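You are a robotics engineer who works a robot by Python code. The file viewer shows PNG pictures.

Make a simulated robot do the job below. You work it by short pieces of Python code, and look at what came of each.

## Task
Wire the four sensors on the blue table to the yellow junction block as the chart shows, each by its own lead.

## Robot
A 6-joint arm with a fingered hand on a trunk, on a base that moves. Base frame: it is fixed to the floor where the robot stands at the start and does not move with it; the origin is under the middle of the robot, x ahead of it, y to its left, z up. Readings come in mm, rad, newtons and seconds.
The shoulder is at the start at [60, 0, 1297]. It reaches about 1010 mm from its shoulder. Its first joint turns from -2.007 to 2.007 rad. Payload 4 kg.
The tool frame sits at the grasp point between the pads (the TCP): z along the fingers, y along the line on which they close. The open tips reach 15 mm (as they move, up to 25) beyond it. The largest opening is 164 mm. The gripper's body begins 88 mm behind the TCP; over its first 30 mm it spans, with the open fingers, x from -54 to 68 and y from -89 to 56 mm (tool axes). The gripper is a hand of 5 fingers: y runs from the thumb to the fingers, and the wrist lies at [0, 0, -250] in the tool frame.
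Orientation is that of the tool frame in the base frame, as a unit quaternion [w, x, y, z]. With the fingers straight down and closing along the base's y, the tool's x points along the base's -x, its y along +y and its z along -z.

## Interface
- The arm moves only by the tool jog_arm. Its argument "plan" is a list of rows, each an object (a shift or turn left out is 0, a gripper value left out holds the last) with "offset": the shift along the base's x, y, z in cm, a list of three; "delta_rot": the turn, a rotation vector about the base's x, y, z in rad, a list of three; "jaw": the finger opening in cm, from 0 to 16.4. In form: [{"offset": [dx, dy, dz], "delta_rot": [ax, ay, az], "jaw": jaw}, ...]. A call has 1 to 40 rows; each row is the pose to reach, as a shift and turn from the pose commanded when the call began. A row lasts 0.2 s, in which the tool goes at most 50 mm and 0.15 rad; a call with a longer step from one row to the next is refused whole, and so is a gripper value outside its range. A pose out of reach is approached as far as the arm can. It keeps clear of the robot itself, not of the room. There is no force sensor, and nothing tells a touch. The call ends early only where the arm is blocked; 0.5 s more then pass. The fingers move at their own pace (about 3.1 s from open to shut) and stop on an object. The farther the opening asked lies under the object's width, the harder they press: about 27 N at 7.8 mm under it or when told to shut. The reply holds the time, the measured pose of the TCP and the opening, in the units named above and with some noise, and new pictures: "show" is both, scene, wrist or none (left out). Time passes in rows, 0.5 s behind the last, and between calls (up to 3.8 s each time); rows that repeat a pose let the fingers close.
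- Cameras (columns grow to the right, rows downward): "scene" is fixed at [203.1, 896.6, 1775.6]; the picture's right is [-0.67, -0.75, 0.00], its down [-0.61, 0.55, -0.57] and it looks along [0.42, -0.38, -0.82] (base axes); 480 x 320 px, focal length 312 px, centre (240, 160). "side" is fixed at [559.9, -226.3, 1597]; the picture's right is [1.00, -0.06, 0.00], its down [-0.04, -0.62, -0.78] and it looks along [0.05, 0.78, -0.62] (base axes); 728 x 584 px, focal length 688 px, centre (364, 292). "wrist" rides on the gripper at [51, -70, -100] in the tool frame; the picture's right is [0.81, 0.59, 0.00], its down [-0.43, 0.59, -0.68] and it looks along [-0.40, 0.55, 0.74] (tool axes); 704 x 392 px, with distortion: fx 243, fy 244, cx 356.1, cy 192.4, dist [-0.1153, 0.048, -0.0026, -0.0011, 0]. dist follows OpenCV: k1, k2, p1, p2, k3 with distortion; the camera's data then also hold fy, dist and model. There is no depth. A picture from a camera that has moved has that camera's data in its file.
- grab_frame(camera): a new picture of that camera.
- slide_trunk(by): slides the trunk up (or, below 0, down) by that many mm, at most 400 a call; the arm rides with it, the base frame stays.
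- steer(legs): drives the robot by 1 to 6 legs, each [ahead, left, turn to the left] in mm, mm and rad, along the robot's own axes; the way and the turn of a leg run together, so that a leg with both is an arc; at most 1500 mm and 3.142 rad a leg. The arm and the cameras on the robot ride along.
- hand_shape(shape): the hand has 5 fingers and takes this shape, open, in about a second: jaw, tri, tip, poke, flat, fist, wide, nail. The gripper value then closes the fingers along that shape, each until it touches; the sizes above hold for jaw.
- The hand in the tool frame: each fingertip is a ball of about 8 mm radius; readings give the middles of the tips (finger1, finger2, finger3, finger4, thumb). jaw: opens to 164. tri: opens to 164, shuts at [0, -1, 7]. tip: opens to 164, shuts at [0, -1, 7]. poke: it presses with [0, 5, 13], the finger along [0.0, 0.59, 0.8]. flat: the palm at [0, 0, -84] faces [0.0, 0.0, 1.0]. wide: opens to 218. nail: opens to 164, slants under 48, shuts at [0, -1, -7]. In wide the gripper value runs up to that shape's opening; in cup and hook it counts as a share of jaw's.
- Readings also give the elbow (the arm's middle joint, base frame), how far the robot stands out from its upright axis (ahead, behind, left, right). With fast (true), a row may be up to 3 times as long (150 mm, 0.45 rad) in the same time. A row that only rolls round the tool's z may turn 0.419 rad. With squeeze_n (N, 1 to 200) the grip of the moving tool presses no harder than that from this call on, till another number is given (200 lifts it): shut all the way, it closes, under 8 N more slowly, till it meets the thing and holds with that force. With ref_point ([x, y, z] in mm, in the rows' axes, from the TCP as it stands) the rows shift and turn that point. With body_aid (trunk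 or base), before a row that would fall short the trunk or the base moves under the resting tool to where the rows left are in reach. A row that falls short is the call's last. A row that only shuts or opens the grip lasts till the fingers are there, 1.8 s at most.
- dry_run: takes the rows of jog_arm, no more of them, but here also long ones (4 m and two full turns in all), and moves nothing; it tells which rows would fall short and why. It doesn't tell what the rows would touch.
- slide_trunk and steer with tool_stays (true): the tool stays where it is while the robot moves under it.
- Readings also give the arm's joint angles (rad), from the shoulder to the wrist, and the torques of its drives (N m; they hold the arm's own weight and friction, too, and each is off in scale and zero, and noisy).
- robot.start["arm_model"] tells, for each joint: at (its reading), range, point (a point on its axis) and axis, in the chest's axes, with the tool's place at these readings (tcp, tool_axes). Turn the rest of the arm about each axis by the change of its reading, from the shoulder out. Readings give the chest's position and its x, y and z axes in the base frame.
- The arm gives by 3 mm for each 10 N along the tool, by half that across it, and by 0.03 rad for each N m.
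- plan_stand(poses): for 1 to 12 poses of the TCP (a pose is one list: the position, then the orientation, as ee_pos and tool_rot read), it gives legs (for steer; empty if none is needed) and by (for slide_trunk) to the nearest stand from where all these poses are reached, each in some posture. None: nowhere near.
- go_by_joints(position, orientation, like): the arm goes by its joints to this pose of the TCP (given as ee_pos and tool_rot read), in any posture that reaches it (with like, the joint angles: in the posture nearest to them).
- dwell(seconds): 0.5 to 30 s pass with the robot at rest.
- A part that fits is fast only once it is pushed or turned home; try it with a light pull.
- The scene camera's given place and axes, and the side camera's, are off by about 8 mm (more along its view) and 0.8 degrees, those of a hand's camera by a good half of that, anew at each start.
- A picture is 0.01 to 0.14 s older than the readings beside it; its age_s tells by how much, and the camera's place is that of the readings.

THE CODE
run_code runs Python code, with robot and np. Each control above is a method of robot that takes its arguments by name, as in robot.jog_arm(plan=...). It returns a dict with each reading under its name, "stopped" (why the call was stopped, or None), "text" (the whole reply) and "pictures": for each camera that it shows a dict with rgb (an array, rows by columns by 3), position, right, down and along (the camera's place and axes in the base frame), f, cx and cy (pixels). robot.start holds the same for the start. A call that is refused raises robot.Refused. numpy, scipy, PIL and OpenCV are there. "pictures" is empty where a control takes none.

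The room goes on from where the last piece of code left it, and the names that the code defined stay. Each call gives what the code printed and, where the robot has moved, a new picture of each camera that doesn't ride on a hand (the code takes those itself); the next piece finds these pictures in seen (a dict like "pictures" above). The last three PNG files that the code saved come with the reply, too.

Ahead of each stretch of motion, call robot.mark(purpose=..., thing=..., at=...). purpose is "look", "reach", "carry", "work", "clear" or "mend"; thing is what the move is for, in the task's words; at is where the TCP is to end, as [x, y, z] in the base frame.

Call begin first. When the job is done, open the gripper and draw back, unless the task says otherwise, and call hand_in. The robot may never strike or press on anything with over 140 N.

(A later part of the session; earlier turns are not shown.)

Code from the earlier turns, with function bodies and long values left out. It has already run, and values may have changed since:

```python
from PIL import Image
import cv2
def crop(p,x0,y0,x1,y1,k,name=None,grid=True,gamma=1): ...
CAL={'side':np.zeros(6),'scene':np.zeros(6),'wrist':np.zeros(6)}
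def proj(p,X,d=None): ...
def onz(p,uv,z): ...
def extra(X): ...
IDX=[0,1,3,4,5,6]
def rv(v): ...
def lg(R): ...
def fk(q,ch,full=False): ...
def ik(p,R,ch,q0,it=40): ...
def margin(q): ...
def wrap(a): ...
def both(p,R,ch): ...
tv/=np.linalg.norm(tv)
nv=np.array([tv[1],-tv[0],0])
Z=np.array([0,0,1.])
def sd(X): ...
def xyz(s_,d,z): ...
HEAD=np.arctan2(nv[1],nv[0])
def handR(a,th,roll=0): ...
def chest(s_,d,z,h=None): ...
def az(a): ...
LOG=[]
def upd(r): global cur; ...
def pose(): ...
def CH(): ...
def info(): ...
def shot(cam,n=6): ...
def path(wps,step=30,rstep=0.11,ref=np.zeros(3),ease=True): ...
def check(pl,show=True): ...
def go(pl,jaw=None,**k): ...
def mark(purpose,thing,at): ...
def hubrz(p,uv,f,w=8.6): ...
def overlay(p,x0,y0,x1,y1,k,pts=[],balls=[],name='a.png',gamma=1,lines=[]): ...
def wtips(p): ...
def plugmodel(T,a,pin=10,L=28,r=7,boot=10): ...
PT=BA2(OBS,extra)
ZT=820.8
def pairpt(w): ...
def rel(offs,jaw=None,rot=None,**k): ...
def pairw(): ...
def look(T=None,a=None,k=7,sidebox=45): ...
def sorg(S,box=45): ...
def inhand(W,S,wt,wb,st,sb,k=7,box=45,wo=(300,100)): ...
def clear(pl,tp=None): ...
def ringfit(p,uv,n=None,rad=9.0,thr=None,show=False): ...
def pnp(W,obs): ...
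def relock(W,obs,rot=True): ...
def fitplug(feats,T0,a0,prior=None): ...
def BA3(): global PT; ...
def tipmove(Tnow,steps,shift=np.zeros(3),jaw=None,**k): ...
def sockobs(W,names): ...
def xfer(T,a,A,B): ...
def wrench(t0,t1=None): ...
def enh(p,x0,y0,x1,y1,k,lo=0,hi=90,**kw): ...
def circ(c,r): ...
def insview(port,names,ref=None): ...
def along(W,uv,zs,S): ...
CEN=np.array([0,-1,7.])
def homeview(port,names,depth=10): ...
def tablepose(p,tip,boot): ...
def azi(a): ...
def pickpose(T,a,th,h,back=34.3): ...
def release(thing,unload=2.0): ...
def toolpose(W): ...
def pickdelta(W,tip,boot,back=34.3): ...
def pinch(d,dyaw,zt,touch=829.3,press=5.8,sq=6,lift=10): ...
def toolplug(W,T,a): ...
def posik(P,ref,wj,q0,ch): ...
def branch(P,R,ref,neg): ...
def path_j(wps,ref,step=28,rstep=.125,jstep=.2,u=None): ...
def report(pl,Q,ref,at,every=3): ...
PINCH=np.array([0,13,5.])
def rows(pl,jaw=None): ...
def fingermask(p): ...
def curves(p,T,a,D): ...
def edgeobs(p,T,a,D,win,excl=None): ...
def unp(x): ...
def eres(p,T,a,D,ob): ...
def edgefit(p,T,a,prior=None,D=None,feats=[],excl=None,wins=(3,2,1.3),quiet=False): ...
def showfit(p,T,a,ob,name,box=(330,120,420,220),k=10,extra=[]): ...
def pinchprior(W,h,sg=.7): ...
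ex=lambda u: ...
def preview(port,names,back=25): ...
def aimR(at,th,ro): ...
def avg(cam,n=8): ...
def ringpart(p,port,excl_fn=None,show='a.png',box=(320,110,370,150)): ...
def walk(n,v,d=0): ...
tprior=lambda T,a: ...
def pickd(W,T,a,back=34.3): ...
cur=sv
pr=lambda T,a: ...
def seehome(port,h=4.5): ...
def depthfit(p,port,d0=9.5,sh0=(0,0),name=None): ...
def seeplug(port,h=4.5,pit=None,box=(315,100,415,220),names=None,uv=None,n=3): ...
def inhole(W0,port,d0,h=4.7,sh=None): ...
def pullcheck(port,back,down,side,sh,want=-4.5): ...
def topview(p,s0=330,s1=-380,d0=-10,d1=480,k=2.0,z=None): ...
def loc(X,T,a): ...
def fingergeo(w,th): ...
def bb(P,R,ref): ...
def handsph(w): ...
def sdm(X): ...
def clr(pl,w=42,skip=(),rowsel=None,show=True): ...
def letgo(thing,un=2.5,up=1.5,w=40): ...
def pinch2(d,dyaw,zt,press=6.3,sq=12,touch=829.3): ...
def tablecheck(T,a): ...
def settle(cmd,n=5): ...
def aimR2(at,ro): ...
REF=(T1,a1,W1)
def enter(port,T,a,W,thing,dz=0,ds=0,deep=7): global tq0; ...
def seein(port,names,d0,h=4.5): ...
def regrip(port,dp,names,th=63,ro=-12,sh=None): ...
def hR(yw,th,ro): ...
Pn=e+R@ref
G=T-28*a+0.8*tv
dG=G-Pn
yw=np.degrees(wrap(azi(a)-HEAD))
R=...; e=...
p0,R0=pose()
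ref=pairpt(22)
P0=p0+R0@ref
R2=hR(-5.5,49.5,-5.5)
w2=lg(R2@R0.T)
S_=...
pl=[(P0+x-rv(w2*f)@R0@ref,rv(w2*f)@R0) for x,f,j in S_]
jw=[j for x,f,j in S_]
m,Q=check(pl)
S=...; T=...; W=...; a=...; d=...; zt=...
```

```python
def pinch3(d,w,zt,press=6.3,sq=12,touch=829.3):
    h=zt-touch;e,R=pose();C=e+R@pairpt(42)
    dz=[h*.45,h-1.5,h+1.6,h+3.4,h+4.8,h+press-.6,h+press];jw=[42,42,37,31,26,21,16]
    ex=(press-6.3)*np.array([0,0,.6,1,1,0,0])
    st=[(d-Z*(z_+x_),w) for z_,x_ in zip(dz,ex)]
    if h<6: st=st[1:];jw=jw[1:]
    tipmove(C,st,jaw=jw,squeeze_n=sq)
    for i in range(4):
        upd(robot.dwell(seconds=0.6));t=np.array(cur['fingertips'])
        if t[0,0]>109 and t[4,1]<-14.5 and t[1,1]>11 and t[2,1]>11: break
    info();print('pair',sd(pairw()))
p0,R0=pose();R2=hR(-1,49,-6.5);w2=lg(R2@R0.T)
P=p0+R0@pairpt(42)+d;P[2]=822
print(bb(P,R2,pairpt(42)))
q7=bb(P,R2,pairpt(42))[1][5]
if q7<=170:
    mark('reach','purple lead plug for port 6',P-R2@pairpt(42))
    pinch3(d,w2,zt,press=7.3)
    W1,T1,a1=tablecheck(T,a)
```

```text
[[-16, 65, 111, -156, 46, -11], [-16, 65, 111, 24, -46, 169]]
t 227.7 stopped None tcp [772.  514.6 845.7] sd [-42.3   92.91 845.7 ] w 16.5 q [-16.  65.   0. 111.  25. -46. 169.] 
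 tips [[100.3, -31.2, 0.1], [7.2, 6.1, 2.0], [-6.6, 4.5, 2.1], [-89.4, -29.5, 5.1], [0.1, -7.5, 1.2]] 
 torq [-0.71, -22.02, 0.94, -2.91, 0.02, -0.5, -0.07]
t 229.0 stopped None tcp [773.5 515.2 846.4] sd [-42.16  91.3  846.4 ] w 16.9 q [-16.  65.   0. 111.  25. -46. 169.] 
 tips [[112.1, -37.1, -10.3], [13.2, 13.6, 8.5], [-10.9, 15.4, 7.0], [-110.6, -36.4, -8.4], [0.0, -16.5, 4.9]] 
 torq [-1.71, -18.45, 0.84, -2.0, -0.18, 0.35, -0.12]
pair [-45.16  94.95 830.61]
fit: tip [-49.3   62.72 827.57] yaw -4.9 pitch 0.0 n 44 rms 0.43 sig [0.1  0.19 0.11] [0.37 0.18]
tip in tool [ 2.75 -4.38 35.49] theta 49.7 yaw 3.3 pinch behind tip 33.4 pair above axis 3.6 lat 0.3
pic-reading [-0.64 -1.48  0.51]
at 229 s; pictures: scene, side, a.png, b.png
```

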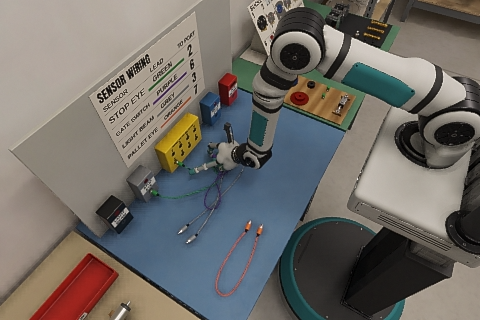

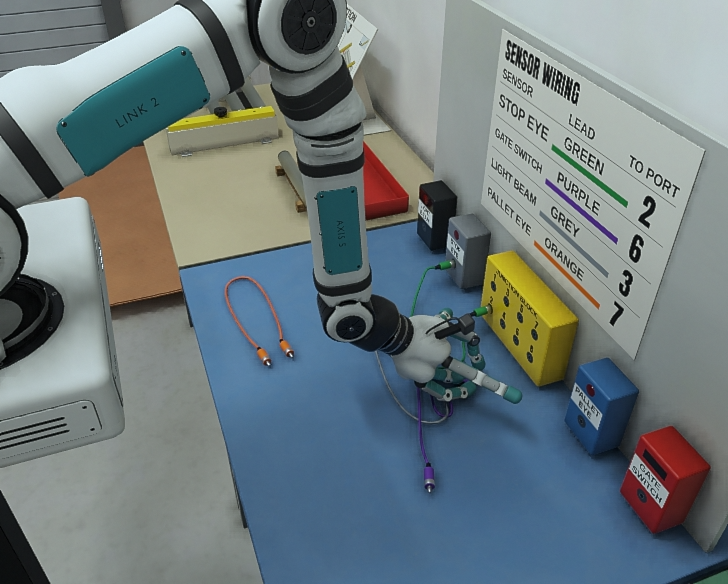

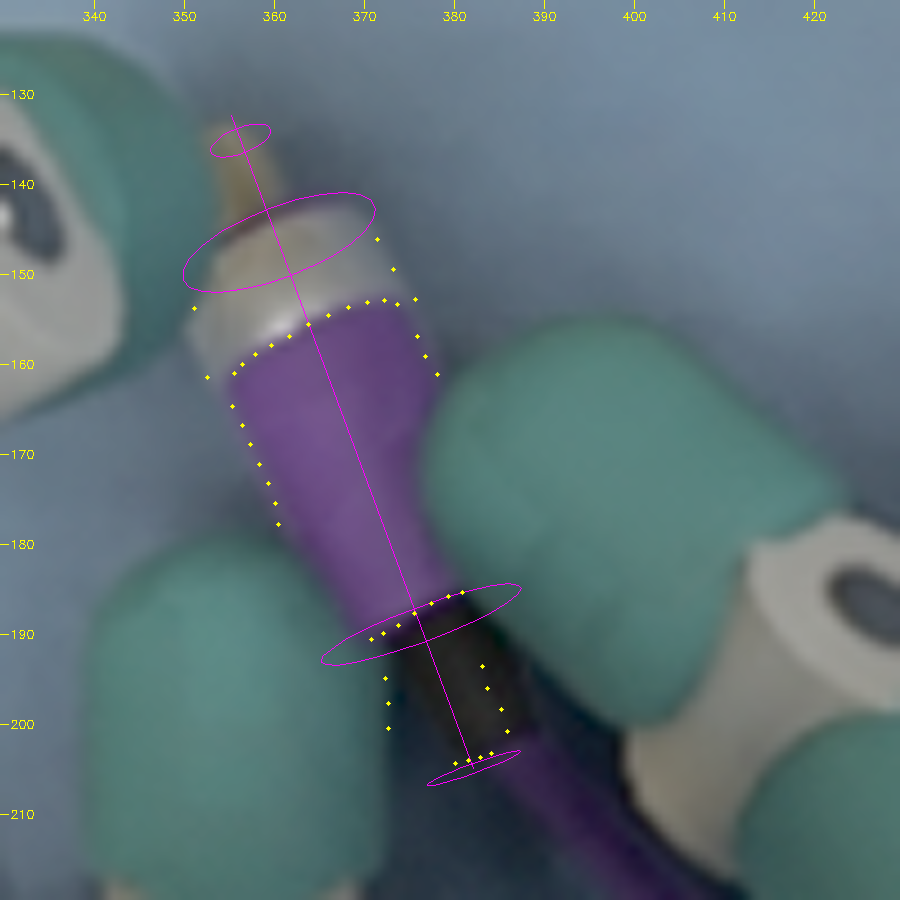

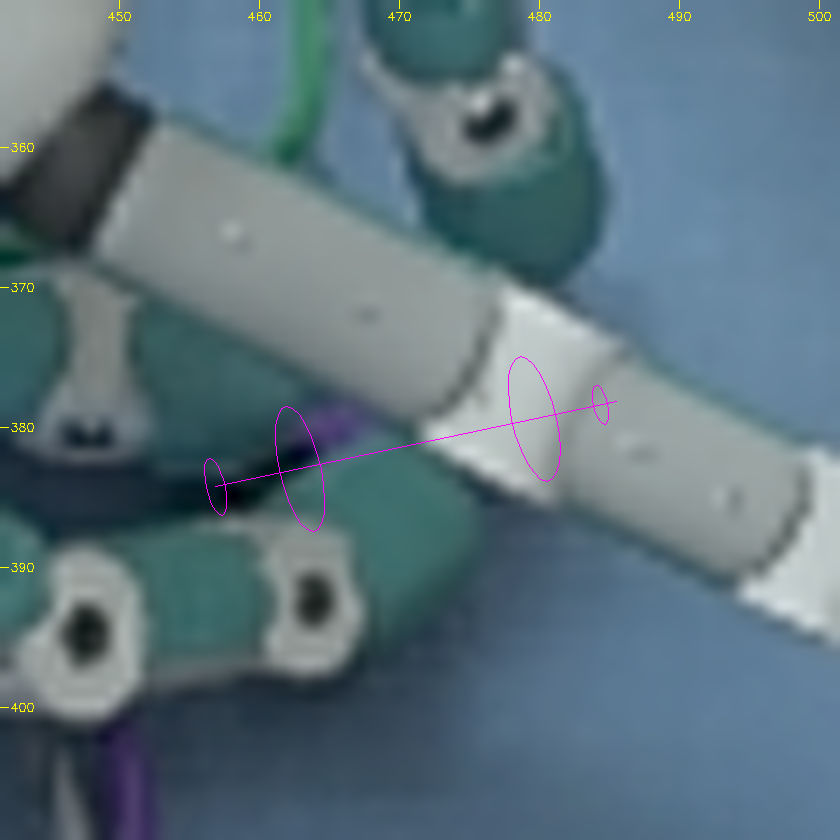

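```python
W1=shot('wrist',4)
Image.fromarray(np.hstack([crop(P_,335,125,410,215,9,gamma=.6) for P_ in (REF[2],W1)])).save('a.png')
toolplug(REF[2],REF[0],REF[1]);print(REF[2]['tips'])
T1,a1=tablepose(W1,(354.5,133),(384.5,203));T1,a1,ob=edgefit(W1,T1,a1,prior=tprior,wins=(2,1.5,1.2));toolplug(W1,T1,a1)
showfit(W1,T1,a1,ob,'b.png',box=(330,120,430,220),k=9)
wrench(np.array(LOG[-6]['joint torques']));print([ (r['time_s'],r['width'],r['fingertips'][1],r['fingertips'][2]) for r in LOG[-6:]])
```

```text
tip in tool [-0.04 -7.23 36.81] theta 50.5 yaw -0.6 pinch behind tip 35.7 pair above axis 1.8 lat 0.0
[[ 113.2  -36.   -10.1]
 [  12.7   14.5    7.9]
 [ -11.9   13.7    8.4]
 [-113.1  -37.3  -10.9]
 [   0.3  -16.9    7. ]]
tip [-48.78  62.66 827.8 ] len 47.3 az rel -2.1
fit: tip [-47.7   62.78 827.58] yaw -0.4 pitch 0.0 n 47 rms 0.23 sig [0.09 0.17 0.1 ] [0.36 0.18]
tip in tool [ 1.17 -4.46 35.28] theta 49.1 yaw -1.1 pinch behind tip 33.2 pair above axis 3.7 lat -0.7
force by hand: push -1.4 left 0.8 up -7.2
[(220.8, 22.1, [11.4, 14.9, 6.5], [-10.1, 16.0, 6.8]), (222.8, 22.1, [12.1, 15.6, 7.5], [-11.5, 14.9, 5.7]), (224.5, 44.3, [18.3, 27.0, 7.1], [-17.1, 26.2, 6.6]), (227.7, 16.5, [7.2, 6.1, 2.0], [-6.6, 4.5, 2.1]), (228.3, 15.6, [11.6, 7.7, 4.3], [-12.3, 14.8, 9.7]), (229.0, 16.9, [13.2, 13.6, 8.5], [-10.9, 15.4, 7.0])]
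at 229 s; pictures: a.png, b.png
```

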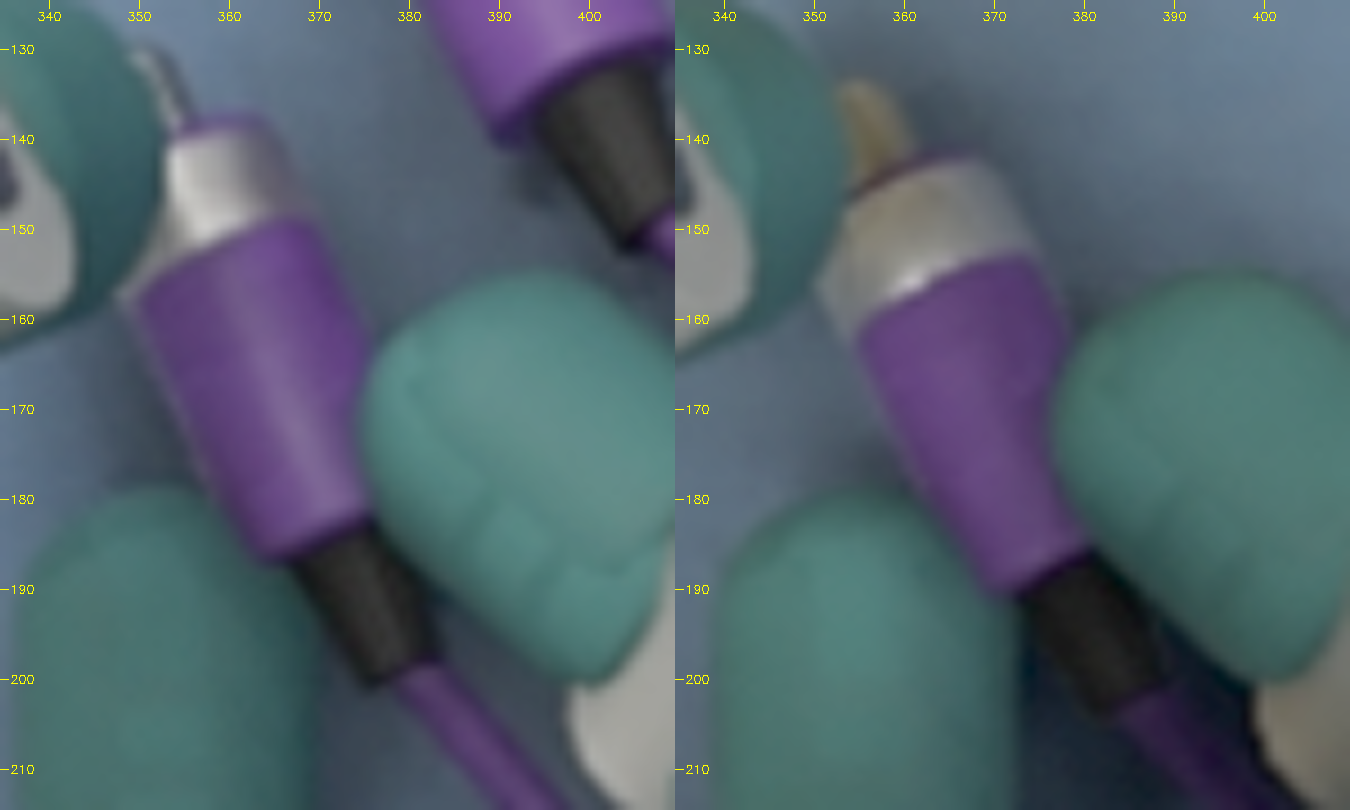

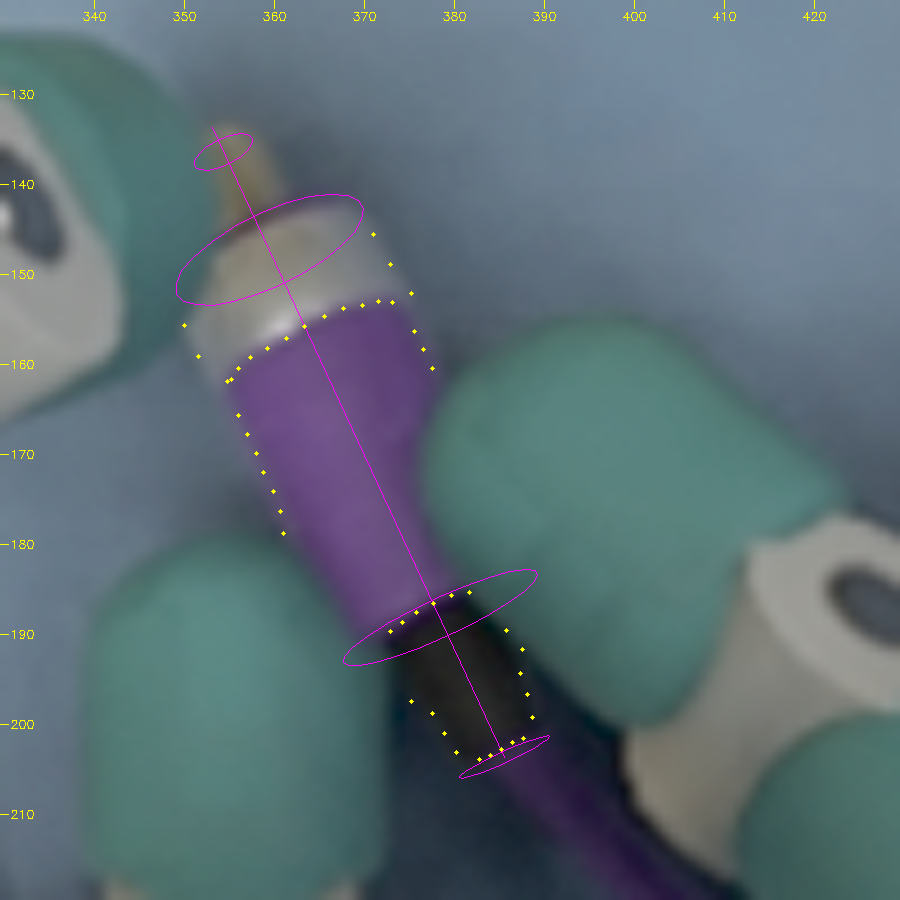

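```python
REF=(T1,a1,W1);Tt,at=toolplug(W1,T1,a1)
mark('carry','purple lead plug for port 6',PT['p6']-45*nv+18*Z)
rel([3*Z,8*Z+1*nv,13*Z+2*nv])
W=shot('wrist',4)
T0,a0=xfer(*REF,W)
Image.fromarray(np.hstack([crop(P_,335,125,410,215,9,gamma=.6) for P_ in (REF[2],W)])).save('a.png')
T,a,ob=edgefit(W,T0,a0,prior=lambda T,a:np.r_[pinchprior(W,4.5,1.5)(T,a),(np.degrees(np.arcsin(a[2])))/.2]);toolplug(W,T,a);print(sd(T0),sd(T))
S=shot('side',3);u,v=proj(S,T-22*a).astype(int);overlay(S,u-30,v-30,u+30,v+30,14,lines=plugmodel(T,a),name='b.png',gamma=.7)
```

```text
tip in tool [ 1.17 -4.46 35.28] theta 49.1 yaw -1.1 pinch behind tip 33.2 pair above axis 3.7 lat -0.7
t 230.2 stopped None tcp [773.6 514.3 857.9] sd [-43.05  91.46 857.9 ] w 16.4 q [-16.  63.   0. 112.  25. -45. 168.] 
 tips [[112.7, -37.0, -10.8], [3.8, 19.1, 7.1], [-6.9, 12.3, 6.5], [-110.6, -36.4, -8.4], [0.0, -16.5, 4.9]] 
 torq [-0.68, -23.33, 0.75, -3.58, -0.18, -1.16, -0.05]
fit: tip [-46.02  56.89 829.9 ] yaw -5.8 pitch 0.0 n 13 rms 0.25 sig [0.55 1.   2.13] [0.9 0.2]
tip in tool [ 0.57 -0.51 43.39] theta 49.6 yaw 4.4 pinch behind tip 38.4 pair above axis 11.3 lat 0.8
[-45.54  60.42 838.2 ] [-46.02  56.89 829.9 ]
at 230 s; pictures: scene, side, a.png, b.png
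```

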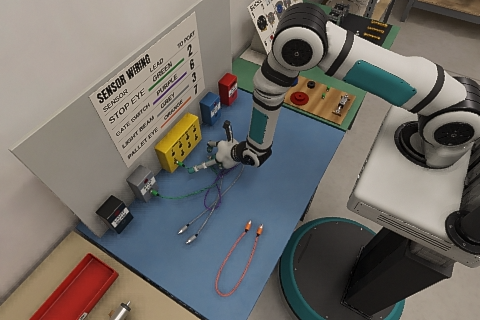

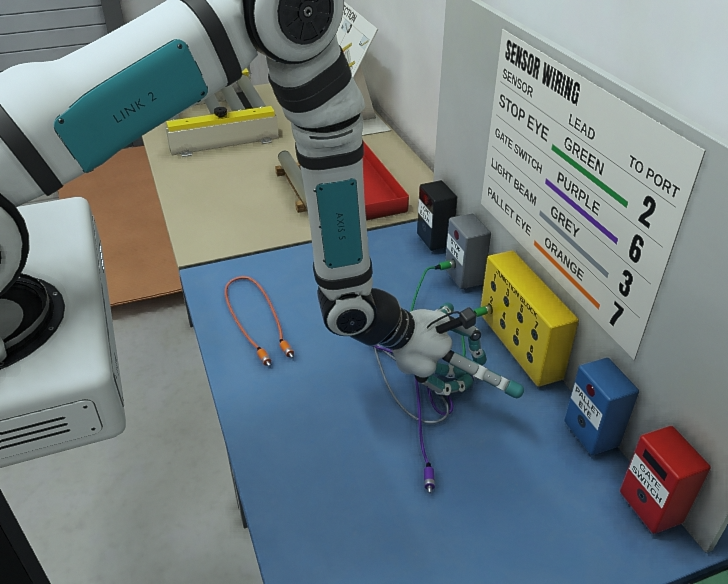

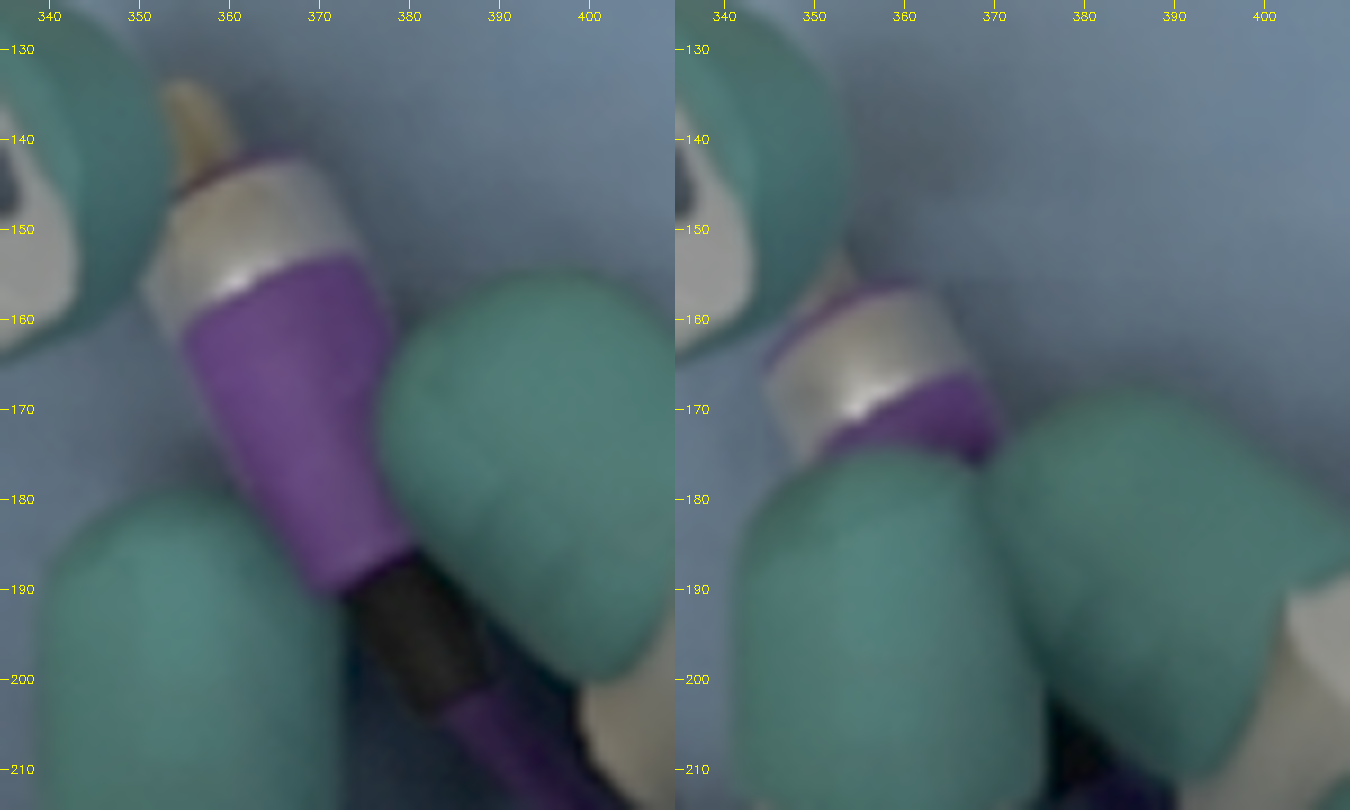

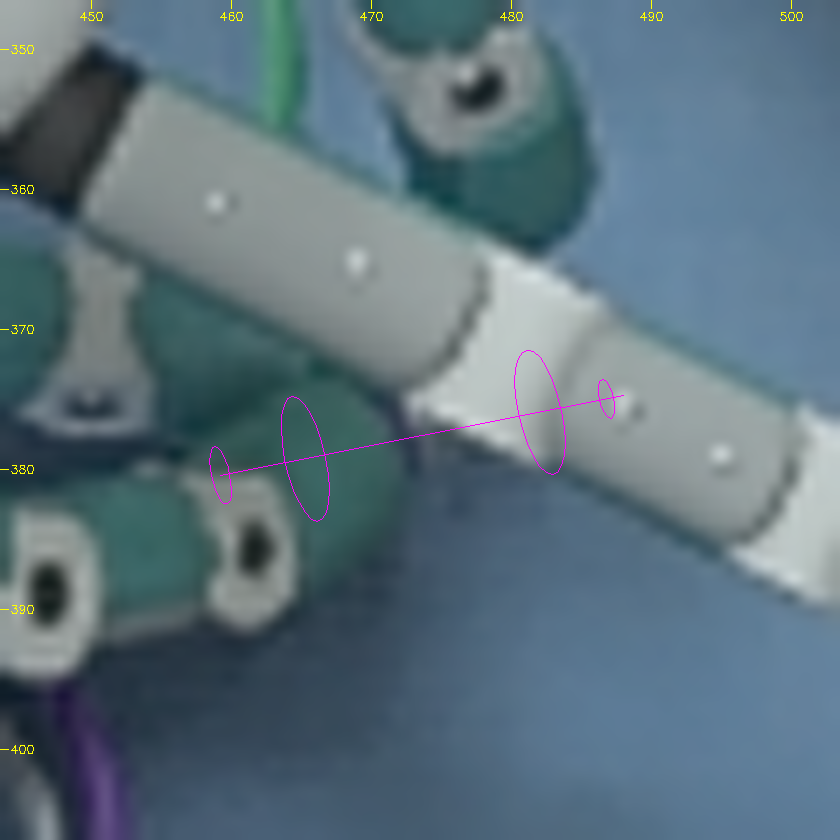

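```python
def bbh(P,R,ref,dz=0,ds=0,dd=0):
    c,A=CH();b=both(P-R@ref,R,(c+dz*Z+ds*tv-dd*nv,A))
    return [np.degrees(q[IDX]).round().astype(int).tolist() for q in b] if b else None
print(sd(CH()[0]))
cases={'P2 pick':(xyz(-45,95,822),hR(0,50,0),pairpt(42)),
 'p6':(PT['p6']-28*nv,hR(0,50,-12),PINCH),'p6 tri':(PT['p6']-10*nv,hR(0,63,-12),CEN),
 'P1 pick':(xyz(-170,217,822),hR(-113,50,0),pairpt(42)),
 'red':(PT['red']-28*nv,hR(0,50,-15),PINCH),'red tri':(PT['red']-10*nv,hR(0,63,-15),CEN),
 'Y pick':(xyz(240,170,822),hR(75,50,0),pairpt(42)),
 'p3':(PT['p3']-28*nv,hR(0,50,-12),PINCH),'black':(PT['black']-28*nv,hR(0,50,0),PINCH),
 'O pick':(xyz(140,350,822),hR(-85,50,0),pairpt(42)),
 'p7':(PT['p7']-28*nv,hR(0,50,-12),PINCH),'blue':(PT['blue']-28*nv,hR(0,50,-15),PINCH)}
for kw in(dict(),dict(dz=-200),dict(dz=-330),dict(dd=100),dict(ds=-150),dict(ds=-100,dd=60)):
    print(kw)
    for k,c in cases.items(): print('  ',k,bbh(*c,**kw))
```

```text
[-129.09  729.15 1297.6 ]
{}
   P2 pick [[-12, 66, 110, -167, 46, -1], [-12, 66, 110, 13, -46, 179]]
   p6 [[-18, 65, 100, -144, 38, -27], [-18, 65, 100, 36, -38, 153]]
   p6 tri [[-17, 72, 98, -154, 55, -18], [-17, 72, 98, 26, -55, 162]]
   P1 pick [[-14, 73, 84, -43, 65, -20], [-14, 73, 84, 137, -65, 160]]
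   red [[19, 65, 99, 172, 36, -16], [19, 65, 99, -8, -36, 164]]
   red tri [[22, 73, 96, 165, 53, -14], [22, 73, 96, -15, -53, 166]]
   Y pick [[-23, 70, 94, 115, 41, 19], [-23, 70, 94, -65, -41, -161]]
   p3 [[-22, 59, 102, -134, 36, -34], [-22, 59, 102, 46, -36, 146]]
   black [[-45, 81, 58, -88, 33, -59], [-45, 81, 58, 92, -33, 121]]
   O pick [[-56, 73, 83, -31, 69, -15], [-56, 73, 83, 149, -69, 165]]
   p7 [[-13, 57, 107, -149, 36, -26], [-13, 57, 107, 31, -36, 154]]
   blue [[3, 64, 104, -168, 40, -22], [3, 64, 104, 12, -40, 158]]
{'dz': -200}
   P2 pick [[-12, 33, 126, -161, 31, -8], [-12, 33, 126, 19, -31, 172]]
   p6 [[-18, 36, 113, -127, 27, -48], [-18, 36, 113, 53, -27, 132]]
   p6 tri [[-17, 42, 116, -149, 44, -26], [-17, 42, 116, 31, -44, 154]]
   P1 pick [[-14, 46, 100, -40, 74, -28], [-14, 46, 100, 140, -74, 152]]
   red [[19, 36, 113, 166, 21, -10], [19, 36, 113, -14, -21, 170]]
   red tri [[22, 43, 114, 161, 42, -9], [22, 43, 114, -19, -42, 171]]
   Y pick [[-23, 41, 110, 99, 37, 39], [-23, 41, 110, -81, -37, -141]]
   p3 [[-22, 32, 111, -109, 26, -63], [-22, 32, 111, 71, -26, 117]]
   black [[-45, 56, 74, -74, 34, -76], [-45, 56, 74, 106, -34, 104]]
   O pick [[-56, 46, 99, -29, 79, -21], [-56, 46, 99, 151, -79, 159]]
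   p7 [[-13, 29, 116, -127, 22, -52], [-13, 29, 116, 53, -22, 128]]
   blue [[3, 34, 117, -162, 24, -30], [3, 34, 117, 18, -24, 150]]
{'dz': -330}
   P2 pick [[-12, 14, 128, -140, 15, -31], [-12, 14, 128, 40, -15, 149]]
   p6 [[-18, 21, 113, -93, 21, -84], [-18, 21, 113, 87, -21, 96]]
   p6 tri [[-17, 24, 119, -138, 32, -41], [-17, 24, 119, 42, -32, 139]]
   P1 pick [[-14, 31, 101, -38, 84, -36], [-14, 31, 101, 142, -84, 144]]
   red [[19, 21, 113, 137, 7, 19], [19, 21, 113, -43, -7, -161]]
   red tri [[22, 25, 117, 153, 28, 1], [22, 25, 117, -27, -28, -179]]
   Y pick [[-23, 25, 111, 80, 37, 63], [-23, 25, 111, -100, -37, -117]]
   p3 [[-22, 18, 108, -75, 26, -100], [-22, 18, 108, 105, -26, 80]]
   black [[-45, 44, 74, -60, 39, -94], [-45, 44, 74, 120, -39, 86]]
   O pick [[-56, 32, 100, -29, 91, -28], [-56, 32, 100, 151, -91, 152]]
   p7 [[-13, 15, 114, -80, 18, -101], [-13, 15, 114, 100, -18, 79]]
   blue [[3, 18, 118, -132, 10, -61], [3, 18, 118, 48, -10, 119]]
{'dd': 100}
   P2 pick [[-10, 70, 93, -166, 33, -5], [-10, 70, 93, 14, -33, 175]]
   p6 [[-15, 72, 79, -134, 27, -42], [-15, 72, 79, 46, -27, 138]]
   p6 tri [[-14, 78, 79, -153, 42, -25], [-14, 78, 79, 27, -42, 155]]
   P1 pick [[-11, 84, 58, -40, 77, -32], [-11, 84, 58, 140, -77, 148]]
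   red [[16, 73, 79, 174, 23, -15], [16, 73, 79, -6, -23, 165]]
   red tri [[18, 79, 76, 166, 40, -10], [18, 79, 76, -14, -40, 170]]
   Y pick [[-19, 77, 73, 95, 39, 40], [-19, 77, 73, -85, -39, -140]]
   p3 [[-19, 67, 81, -123, 26, -51], [-19, 67, 81, 57, -26, 129]]
   black None
   O pick [[-48, 80, 67, -35, 75, -24], [-48, 80, 67, 145, -75, 156]]
   p7 [[-10, 64, 86, -140, 25, -39], [-10, 64, 86, 40, -25, 141]]
   blue [[3, 71, 83, -162, 26, -29], [3, 71, 83, 18, -26, 151]]
{'ds': -150}
   P2 pick [[-31, 68, 101, -143, 41, -9], [-31, 68, 101, 37, -41, 171]]
   p6 [[-33, 69, 87, -116, 36, -44], [-33, 69, 87, 64, -36, 136]]
   p6 tri [[-33, 76, 86, -132, 50, -29], [-33, 76, 86, 48, -50, 151]]
   P1 pick [[-28, 78, 71, -30, 76, -19], [-28, 78, 71, 150, -76, 161]]
   red [[1, 64, 104, -165, 40, -23], [1, 64, 104, 15, -40, 157]]
   red tri [[3, 72, 102, -175, 57, -17], [3, 72, 102, 5, -57, 163]]
   Y pick [[-37, 76, 77, 118, 32, 32], [-37, 76, 77, -62, -32, -148]]
   p3 [[-36, 65, 86, -105, 36, -53], [-36, 65, 86, 75, -36, 127]]
   black None
   O pick [[-63, 91, 42, -24, 92, -23], [-63, 91, 42, 156, -92, 157]]
   p7 [[-29, 61, 96, -122, 35, -41], [-29, 61, 96, 58, -35, 139]]
   blue [[-15, 65, 101, -145, 39, -30], [-15, 65, 101, 35, -39, 150]]
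{'ds': -100, 'dd': 60}
   P2 pick [[-22, 70, 95, -150, 36, -10], [-22, 70, 95, 30, -36, 170]]
   p6 [[-25, 72, 80, -120, 31, -47], [-25, 72, 80, 60, -31, 133]]
   p6 tri [[-25, 78, 79, -139, 45, -30], [-25, 78, 79, 41, -45, 150]]
   P1 pick [[-21, 82, 61, -34, 79, -26], [-21, 82, 61, 146, -79, 154]]
   red [[6, 68, 92, -170, 31, -24], [6, 68, 92, 10, -31, 156]]
   red tri [[8, 75, 90, 180, 48, -17], [8, 75, 90, 0, -48, 163]]
   Y pick [[-30, 78, 71, 104, 34, 40], [-30, 78, 71, -76, -34, -140]]
   p3 [[-29, 67, 80, -109, 31, -57], [-29, 67, 80, 71, -31, 123]]
   black None
   O pick [[-56, 88, 48, -29, 87, -25], [-56, 88, 48, 151, -87, 155]]
   p7 [[-21, 63, 89, -126, 30, -45], [-21, 63, 89, 54, -30, 135]]
   blue [[-8, 68, 91, -149, 33, -33], [-8, 68, 91, 31, -33, 147]]
at 230 s; pictures: none, as the robot has not moved
```

```python
S=shot('side',2)
for z in(1050,1100,1150,1200): print(z,sd(onz(S,(125,428),z)).round(),sd(onz(S,(85,200),z)).round())
Sc=shot('scene',2) if 'scene' in CAL else robot.grab_frame(camera='scene')['pictures']['scene']
Image.fromarray(cv2.resize(np.asarray(Sc['rgb']).astype(np.uint8),None,fx=2.5,fy=2.5,interpolation=cv2.INTER_CUBIC)).save('a.png')
for dz in(-200,-230,-260):
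    print(dz)
    for k,c in cases.items(): print('  ',k,bbh(*c,dz=dz)[1])
    print('   red -22',bbh(PT['red']-28*nv,hR(0,50,-22),PINCH,dz=dz)[1],bbh(PT['red']-10*nv,hR(0,63,-22),CEN,dz=dz)[1])
W=shot('wrist',3);Image.fromarray(crop(W,300,100,470,250,7,gamma=.7)).save('b.png')
```

```text
1050 [-166.  574. 1050.] [ 327.  587. 1050.]
1100 [-214.  568. 1100.] [ 235.  580. 1100.]
1150 [-262.  562. 1150.] [ 142.  573. 1150.]
1200 [-310.  556. 1200.] [  49.  566. 1200.]
-200
   P2 pick [-12, 33, 126, 19, -31, 172]
   p6 [-18, 36, 113, 53, -27, 132]
   p6 tri [-17, 42, 116, 31, -44, 154]
   P1 pick [-14, 46, 100, 140, -74, 152]
   red [19, 36, 113, -14, -21, 170]
   red tri [22, 43, 114, -19, -42, 171]
   Y pick [-23, 41, 110, -81, -37, -141]
   p3 [-22, 32, 111, 71, -26, 117]
   black [-45, 56, 74, 106, -34, 104]
   O pick [-56, 46, 99, 151, -79, 159]
   p7 [-13, 29, 116, 53, -22, 128]
   blue [3, 34, 117, 18, -24, 150]
   red -22 [16, 37, 114, 2, -24, 151] [20, 43, 115, -12, -43, 161]
-230
   P2 pick [-12, 29, 127, 21, -27, 169]
   p6 [-18, 32, 114, 59, -25, 126]
   p6 tri [-17, 37, 117, 33, -41, 152]
   P1 pick [-14, 42, 101, 141, -76, 150]
   red [19, 33, 113, -16, -18, 172]
   red tri [22, 38, 115, -20, -39, 173]
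   Y pick [-23, 37, 110, -85, -37, -136]
   p3 [-22, 28, 111, 78, -25, 109]
   black [-45, 53, 74, 109, -35, 100]
   O pick [-56, 43, 100, 151, -82, 157]
   p7 [-13, 25, 116, 61, -20, 119]
   blue [3, 30, 118, 21, -21, 147]
   red -22 [16, 33, 114, 3, -21, 150] [20, 39, 116, -13, -40, 162]
-260
   P2 pick [-12, 24, 128, 24, -23, 165]
   p6 [-18, 28, 114, 66, -23, 119]
   p6 tri [-17, 33, 118, 35, -38, 149]
   P1 pick [-14, 38, 102, 141, -79, 148]
   red [19, 29, 114, -20, -15, 176]
   red tri [22, 34, 116, -21, -36, 175]
   Y pick [-23, 33, 111, -89, -37, -131]
   p3 [-22, 25, 111, 86, -25, 100]
   black [-45, 50, 75, 112, -36, 96]
   O pick [-56, 39, 100, 151, -84, 156]
   p7 [-13, 22, 116, 71, -19, 109]
   blue [3, 26, 118, 25, -17, 142]
   red -22 [16, 29, 115, 3, -17, 150] [20, 34, 117, -14, -37, 163]
at 230 s; pictures: a.png, b.png
```

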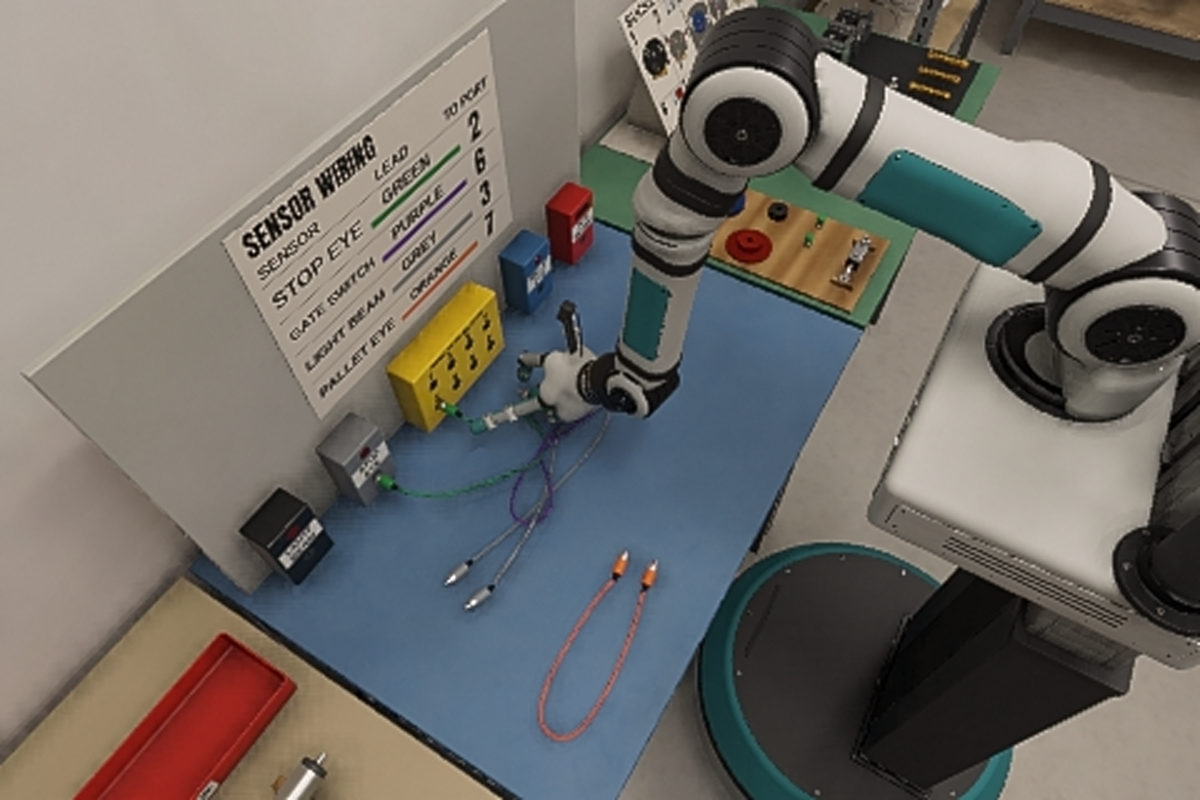

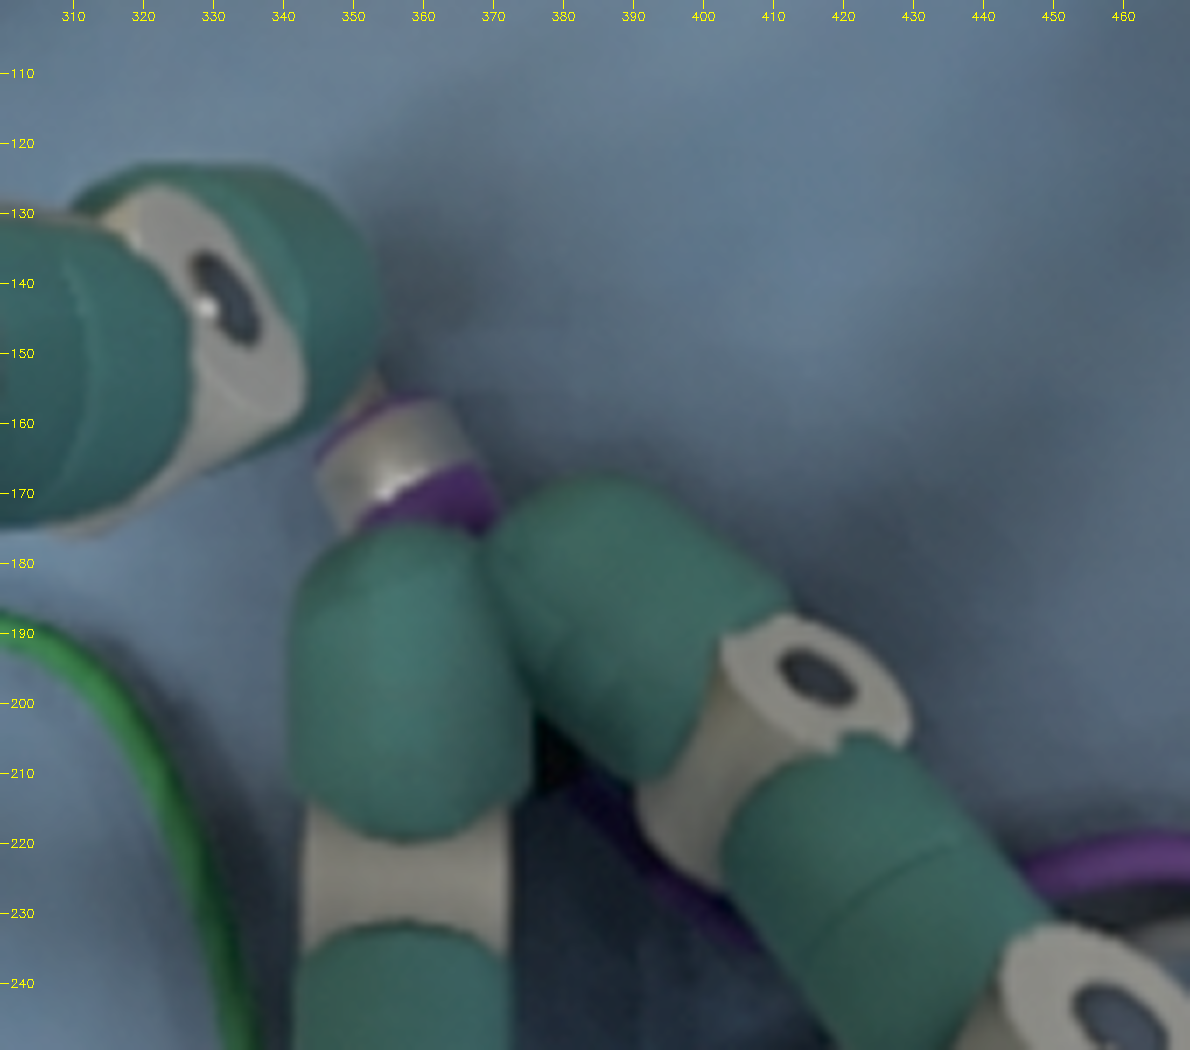

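```python
mark('mend','purple lead plug for port 6',pose()[0]+14*Z)
rel([5*Z,10*Z-2*nv,14*Z-4*nv],jaw=[24,34,42],squeeze_n=1)
W,S=look()
```

```text
t 231.4 stopped None tcp [767.3 514.6 871.7] sd [-40.93  97.4  871.7 ] w 41.0 q [-16.  61.   0. 114.  25. -45. 168.] 
 tips [[112.7, -37.0, -10.8], [16.2, 22.5, 6.2], [-17.3, 23.1, 6.1], [-112.2, -36.2, -10.1], [0.5, -28.3, 5.0]] 
 torq [-0.65, -23.24, 0.95, -4.21, -0.05, -1.03, -0.12]
at 231 s; pictures: scene, side, a.png, b.png
```

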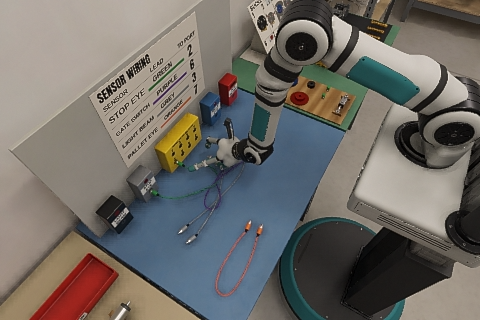

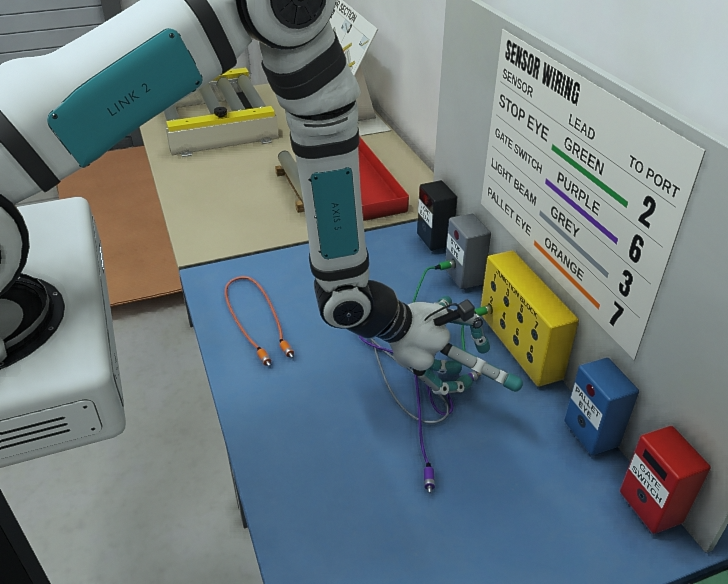

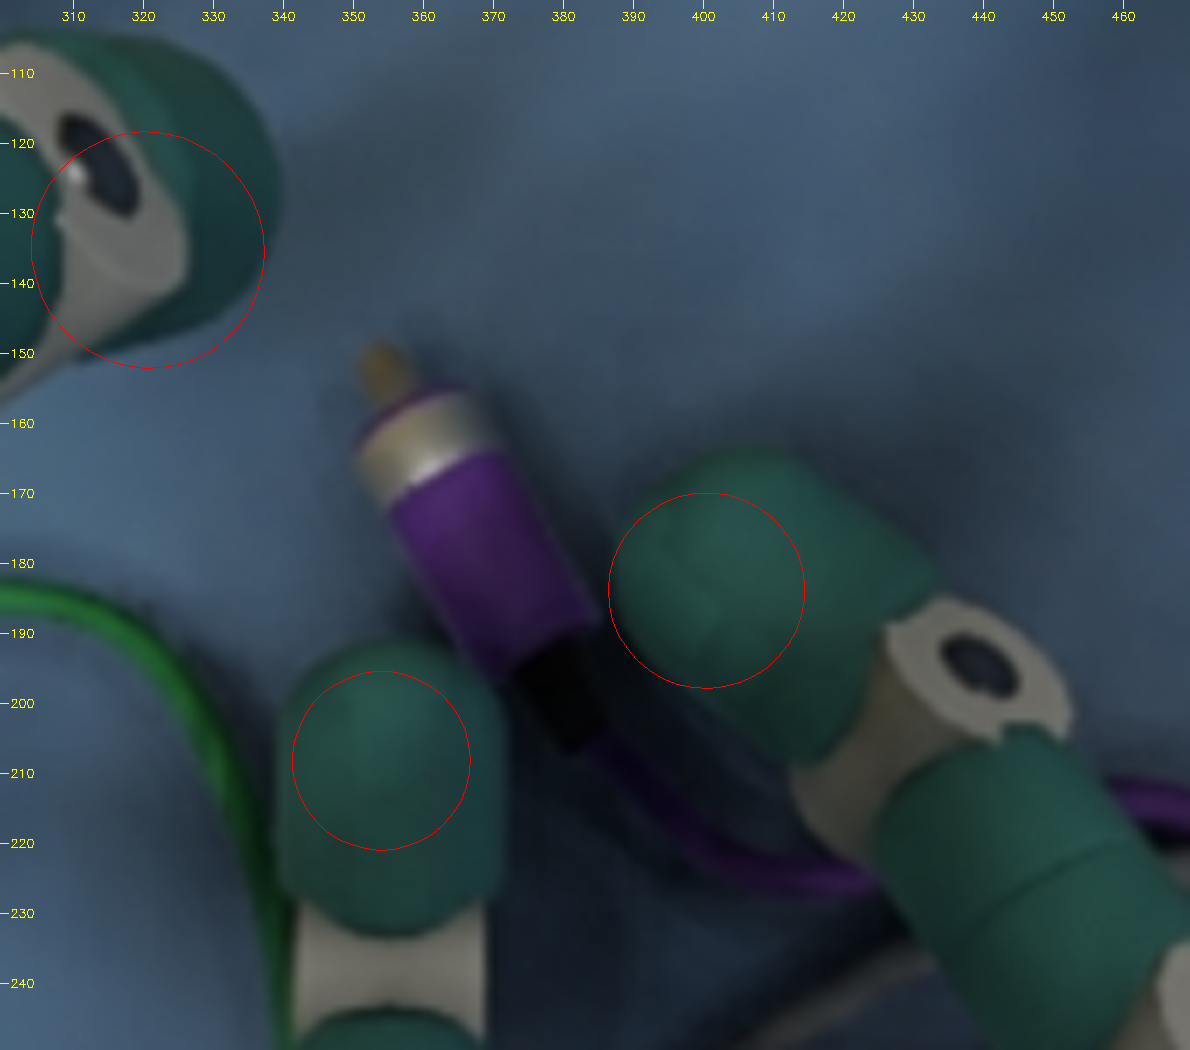

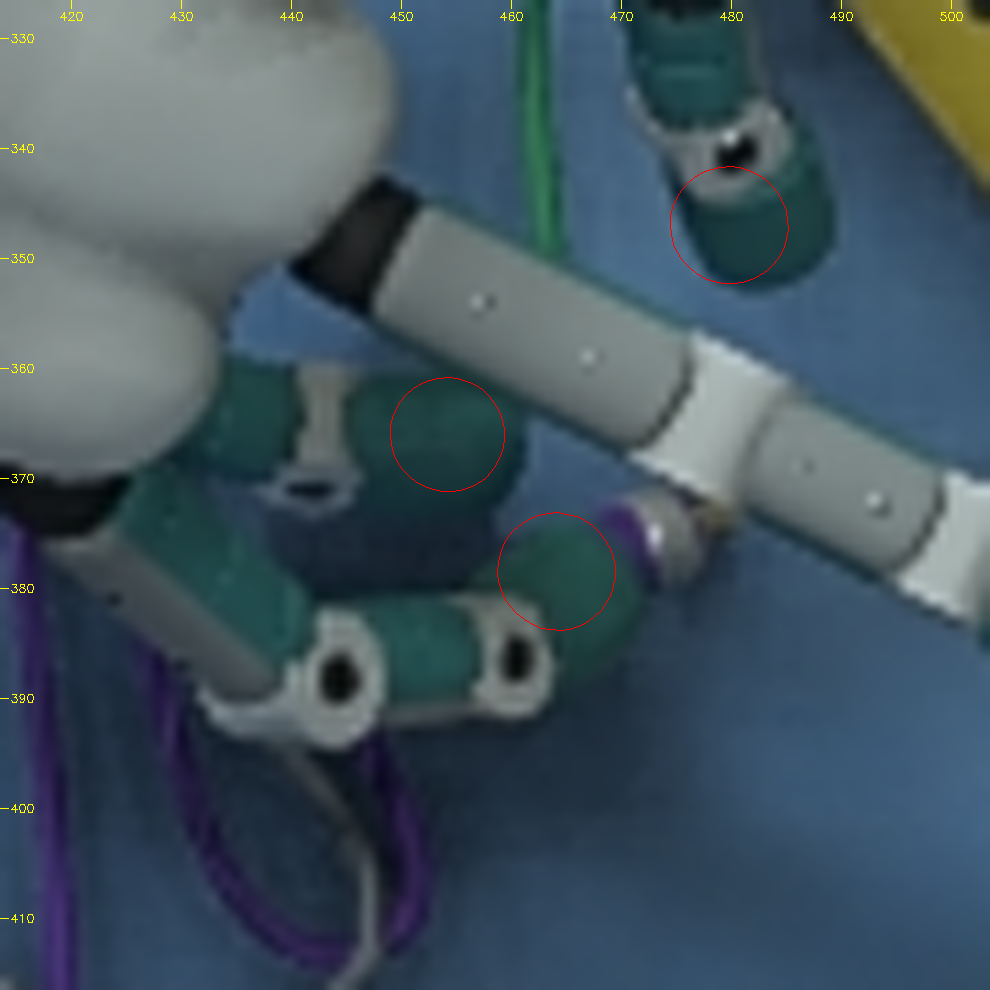

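```python
T,a=tablepose(W,(353.5,148.5),(383.5,205));T,a,ob=edgefit(W,T,a,prior=tprior,wins=(2,1.5,1.3))
Image.fromarray(topview(W,s0=60,s1=-140,d0=20,d1=190,k=5,z=ZT+3)).save('a.png')
yw=np.degrees(wrap(azi(a)-HEAD));P=T-36.3*a
for dz in(-250,-280,-310,-340):
    print(dz,[bbh(np.r_[P[:2],z],hR(yw,50,0),pairpt(42),dz=dz)[1] for z in(822,845)],[bbh(*cases[k],dz=dz)[1] for k in('p6','p6 tri')])
```

```text
tip [-37.33  64.51 827.8 ] len 46.7 az rel 2.8
fit: tip [-36.25  64.65 827.61] yaw 3.9 pitch 0.0 n 60 rms 0.2 sig [0.11 0.19 0.1 ] [0.42 0.17]
-250 [[-11, 25, 129, 14, -24, 172], [-11, 21, 129, 16, -21, 170]] [[-18, 30, 114, 64, -24, 121], [-17, 34, 118, 34, -39, 150]]
-280 [[-11, 20, 129, 17, -20, 169], [-11, 17, 129, 20, -17, 165]] [[-18, 26, 114, 71, -22, 113], [-17, 30, 119, 37, -36, 146]]
-310 [[-11, 16, 129, 22, -16, 164], [-11, 13, 129, 27, -13, 159]] [[-18, 23, 114, 80, -22, 103], [-17, 26, 119, 40, -34, 143]]
-340 [[-11, 12, 129, 29, -12, 156], [-11, 9, 128, 39, -9, 146]] [[-18, 20, 113, 90, -21, 93], [-17, 22, 119, 44, -31, 138]]
at 231 s; pictures: a.png
```

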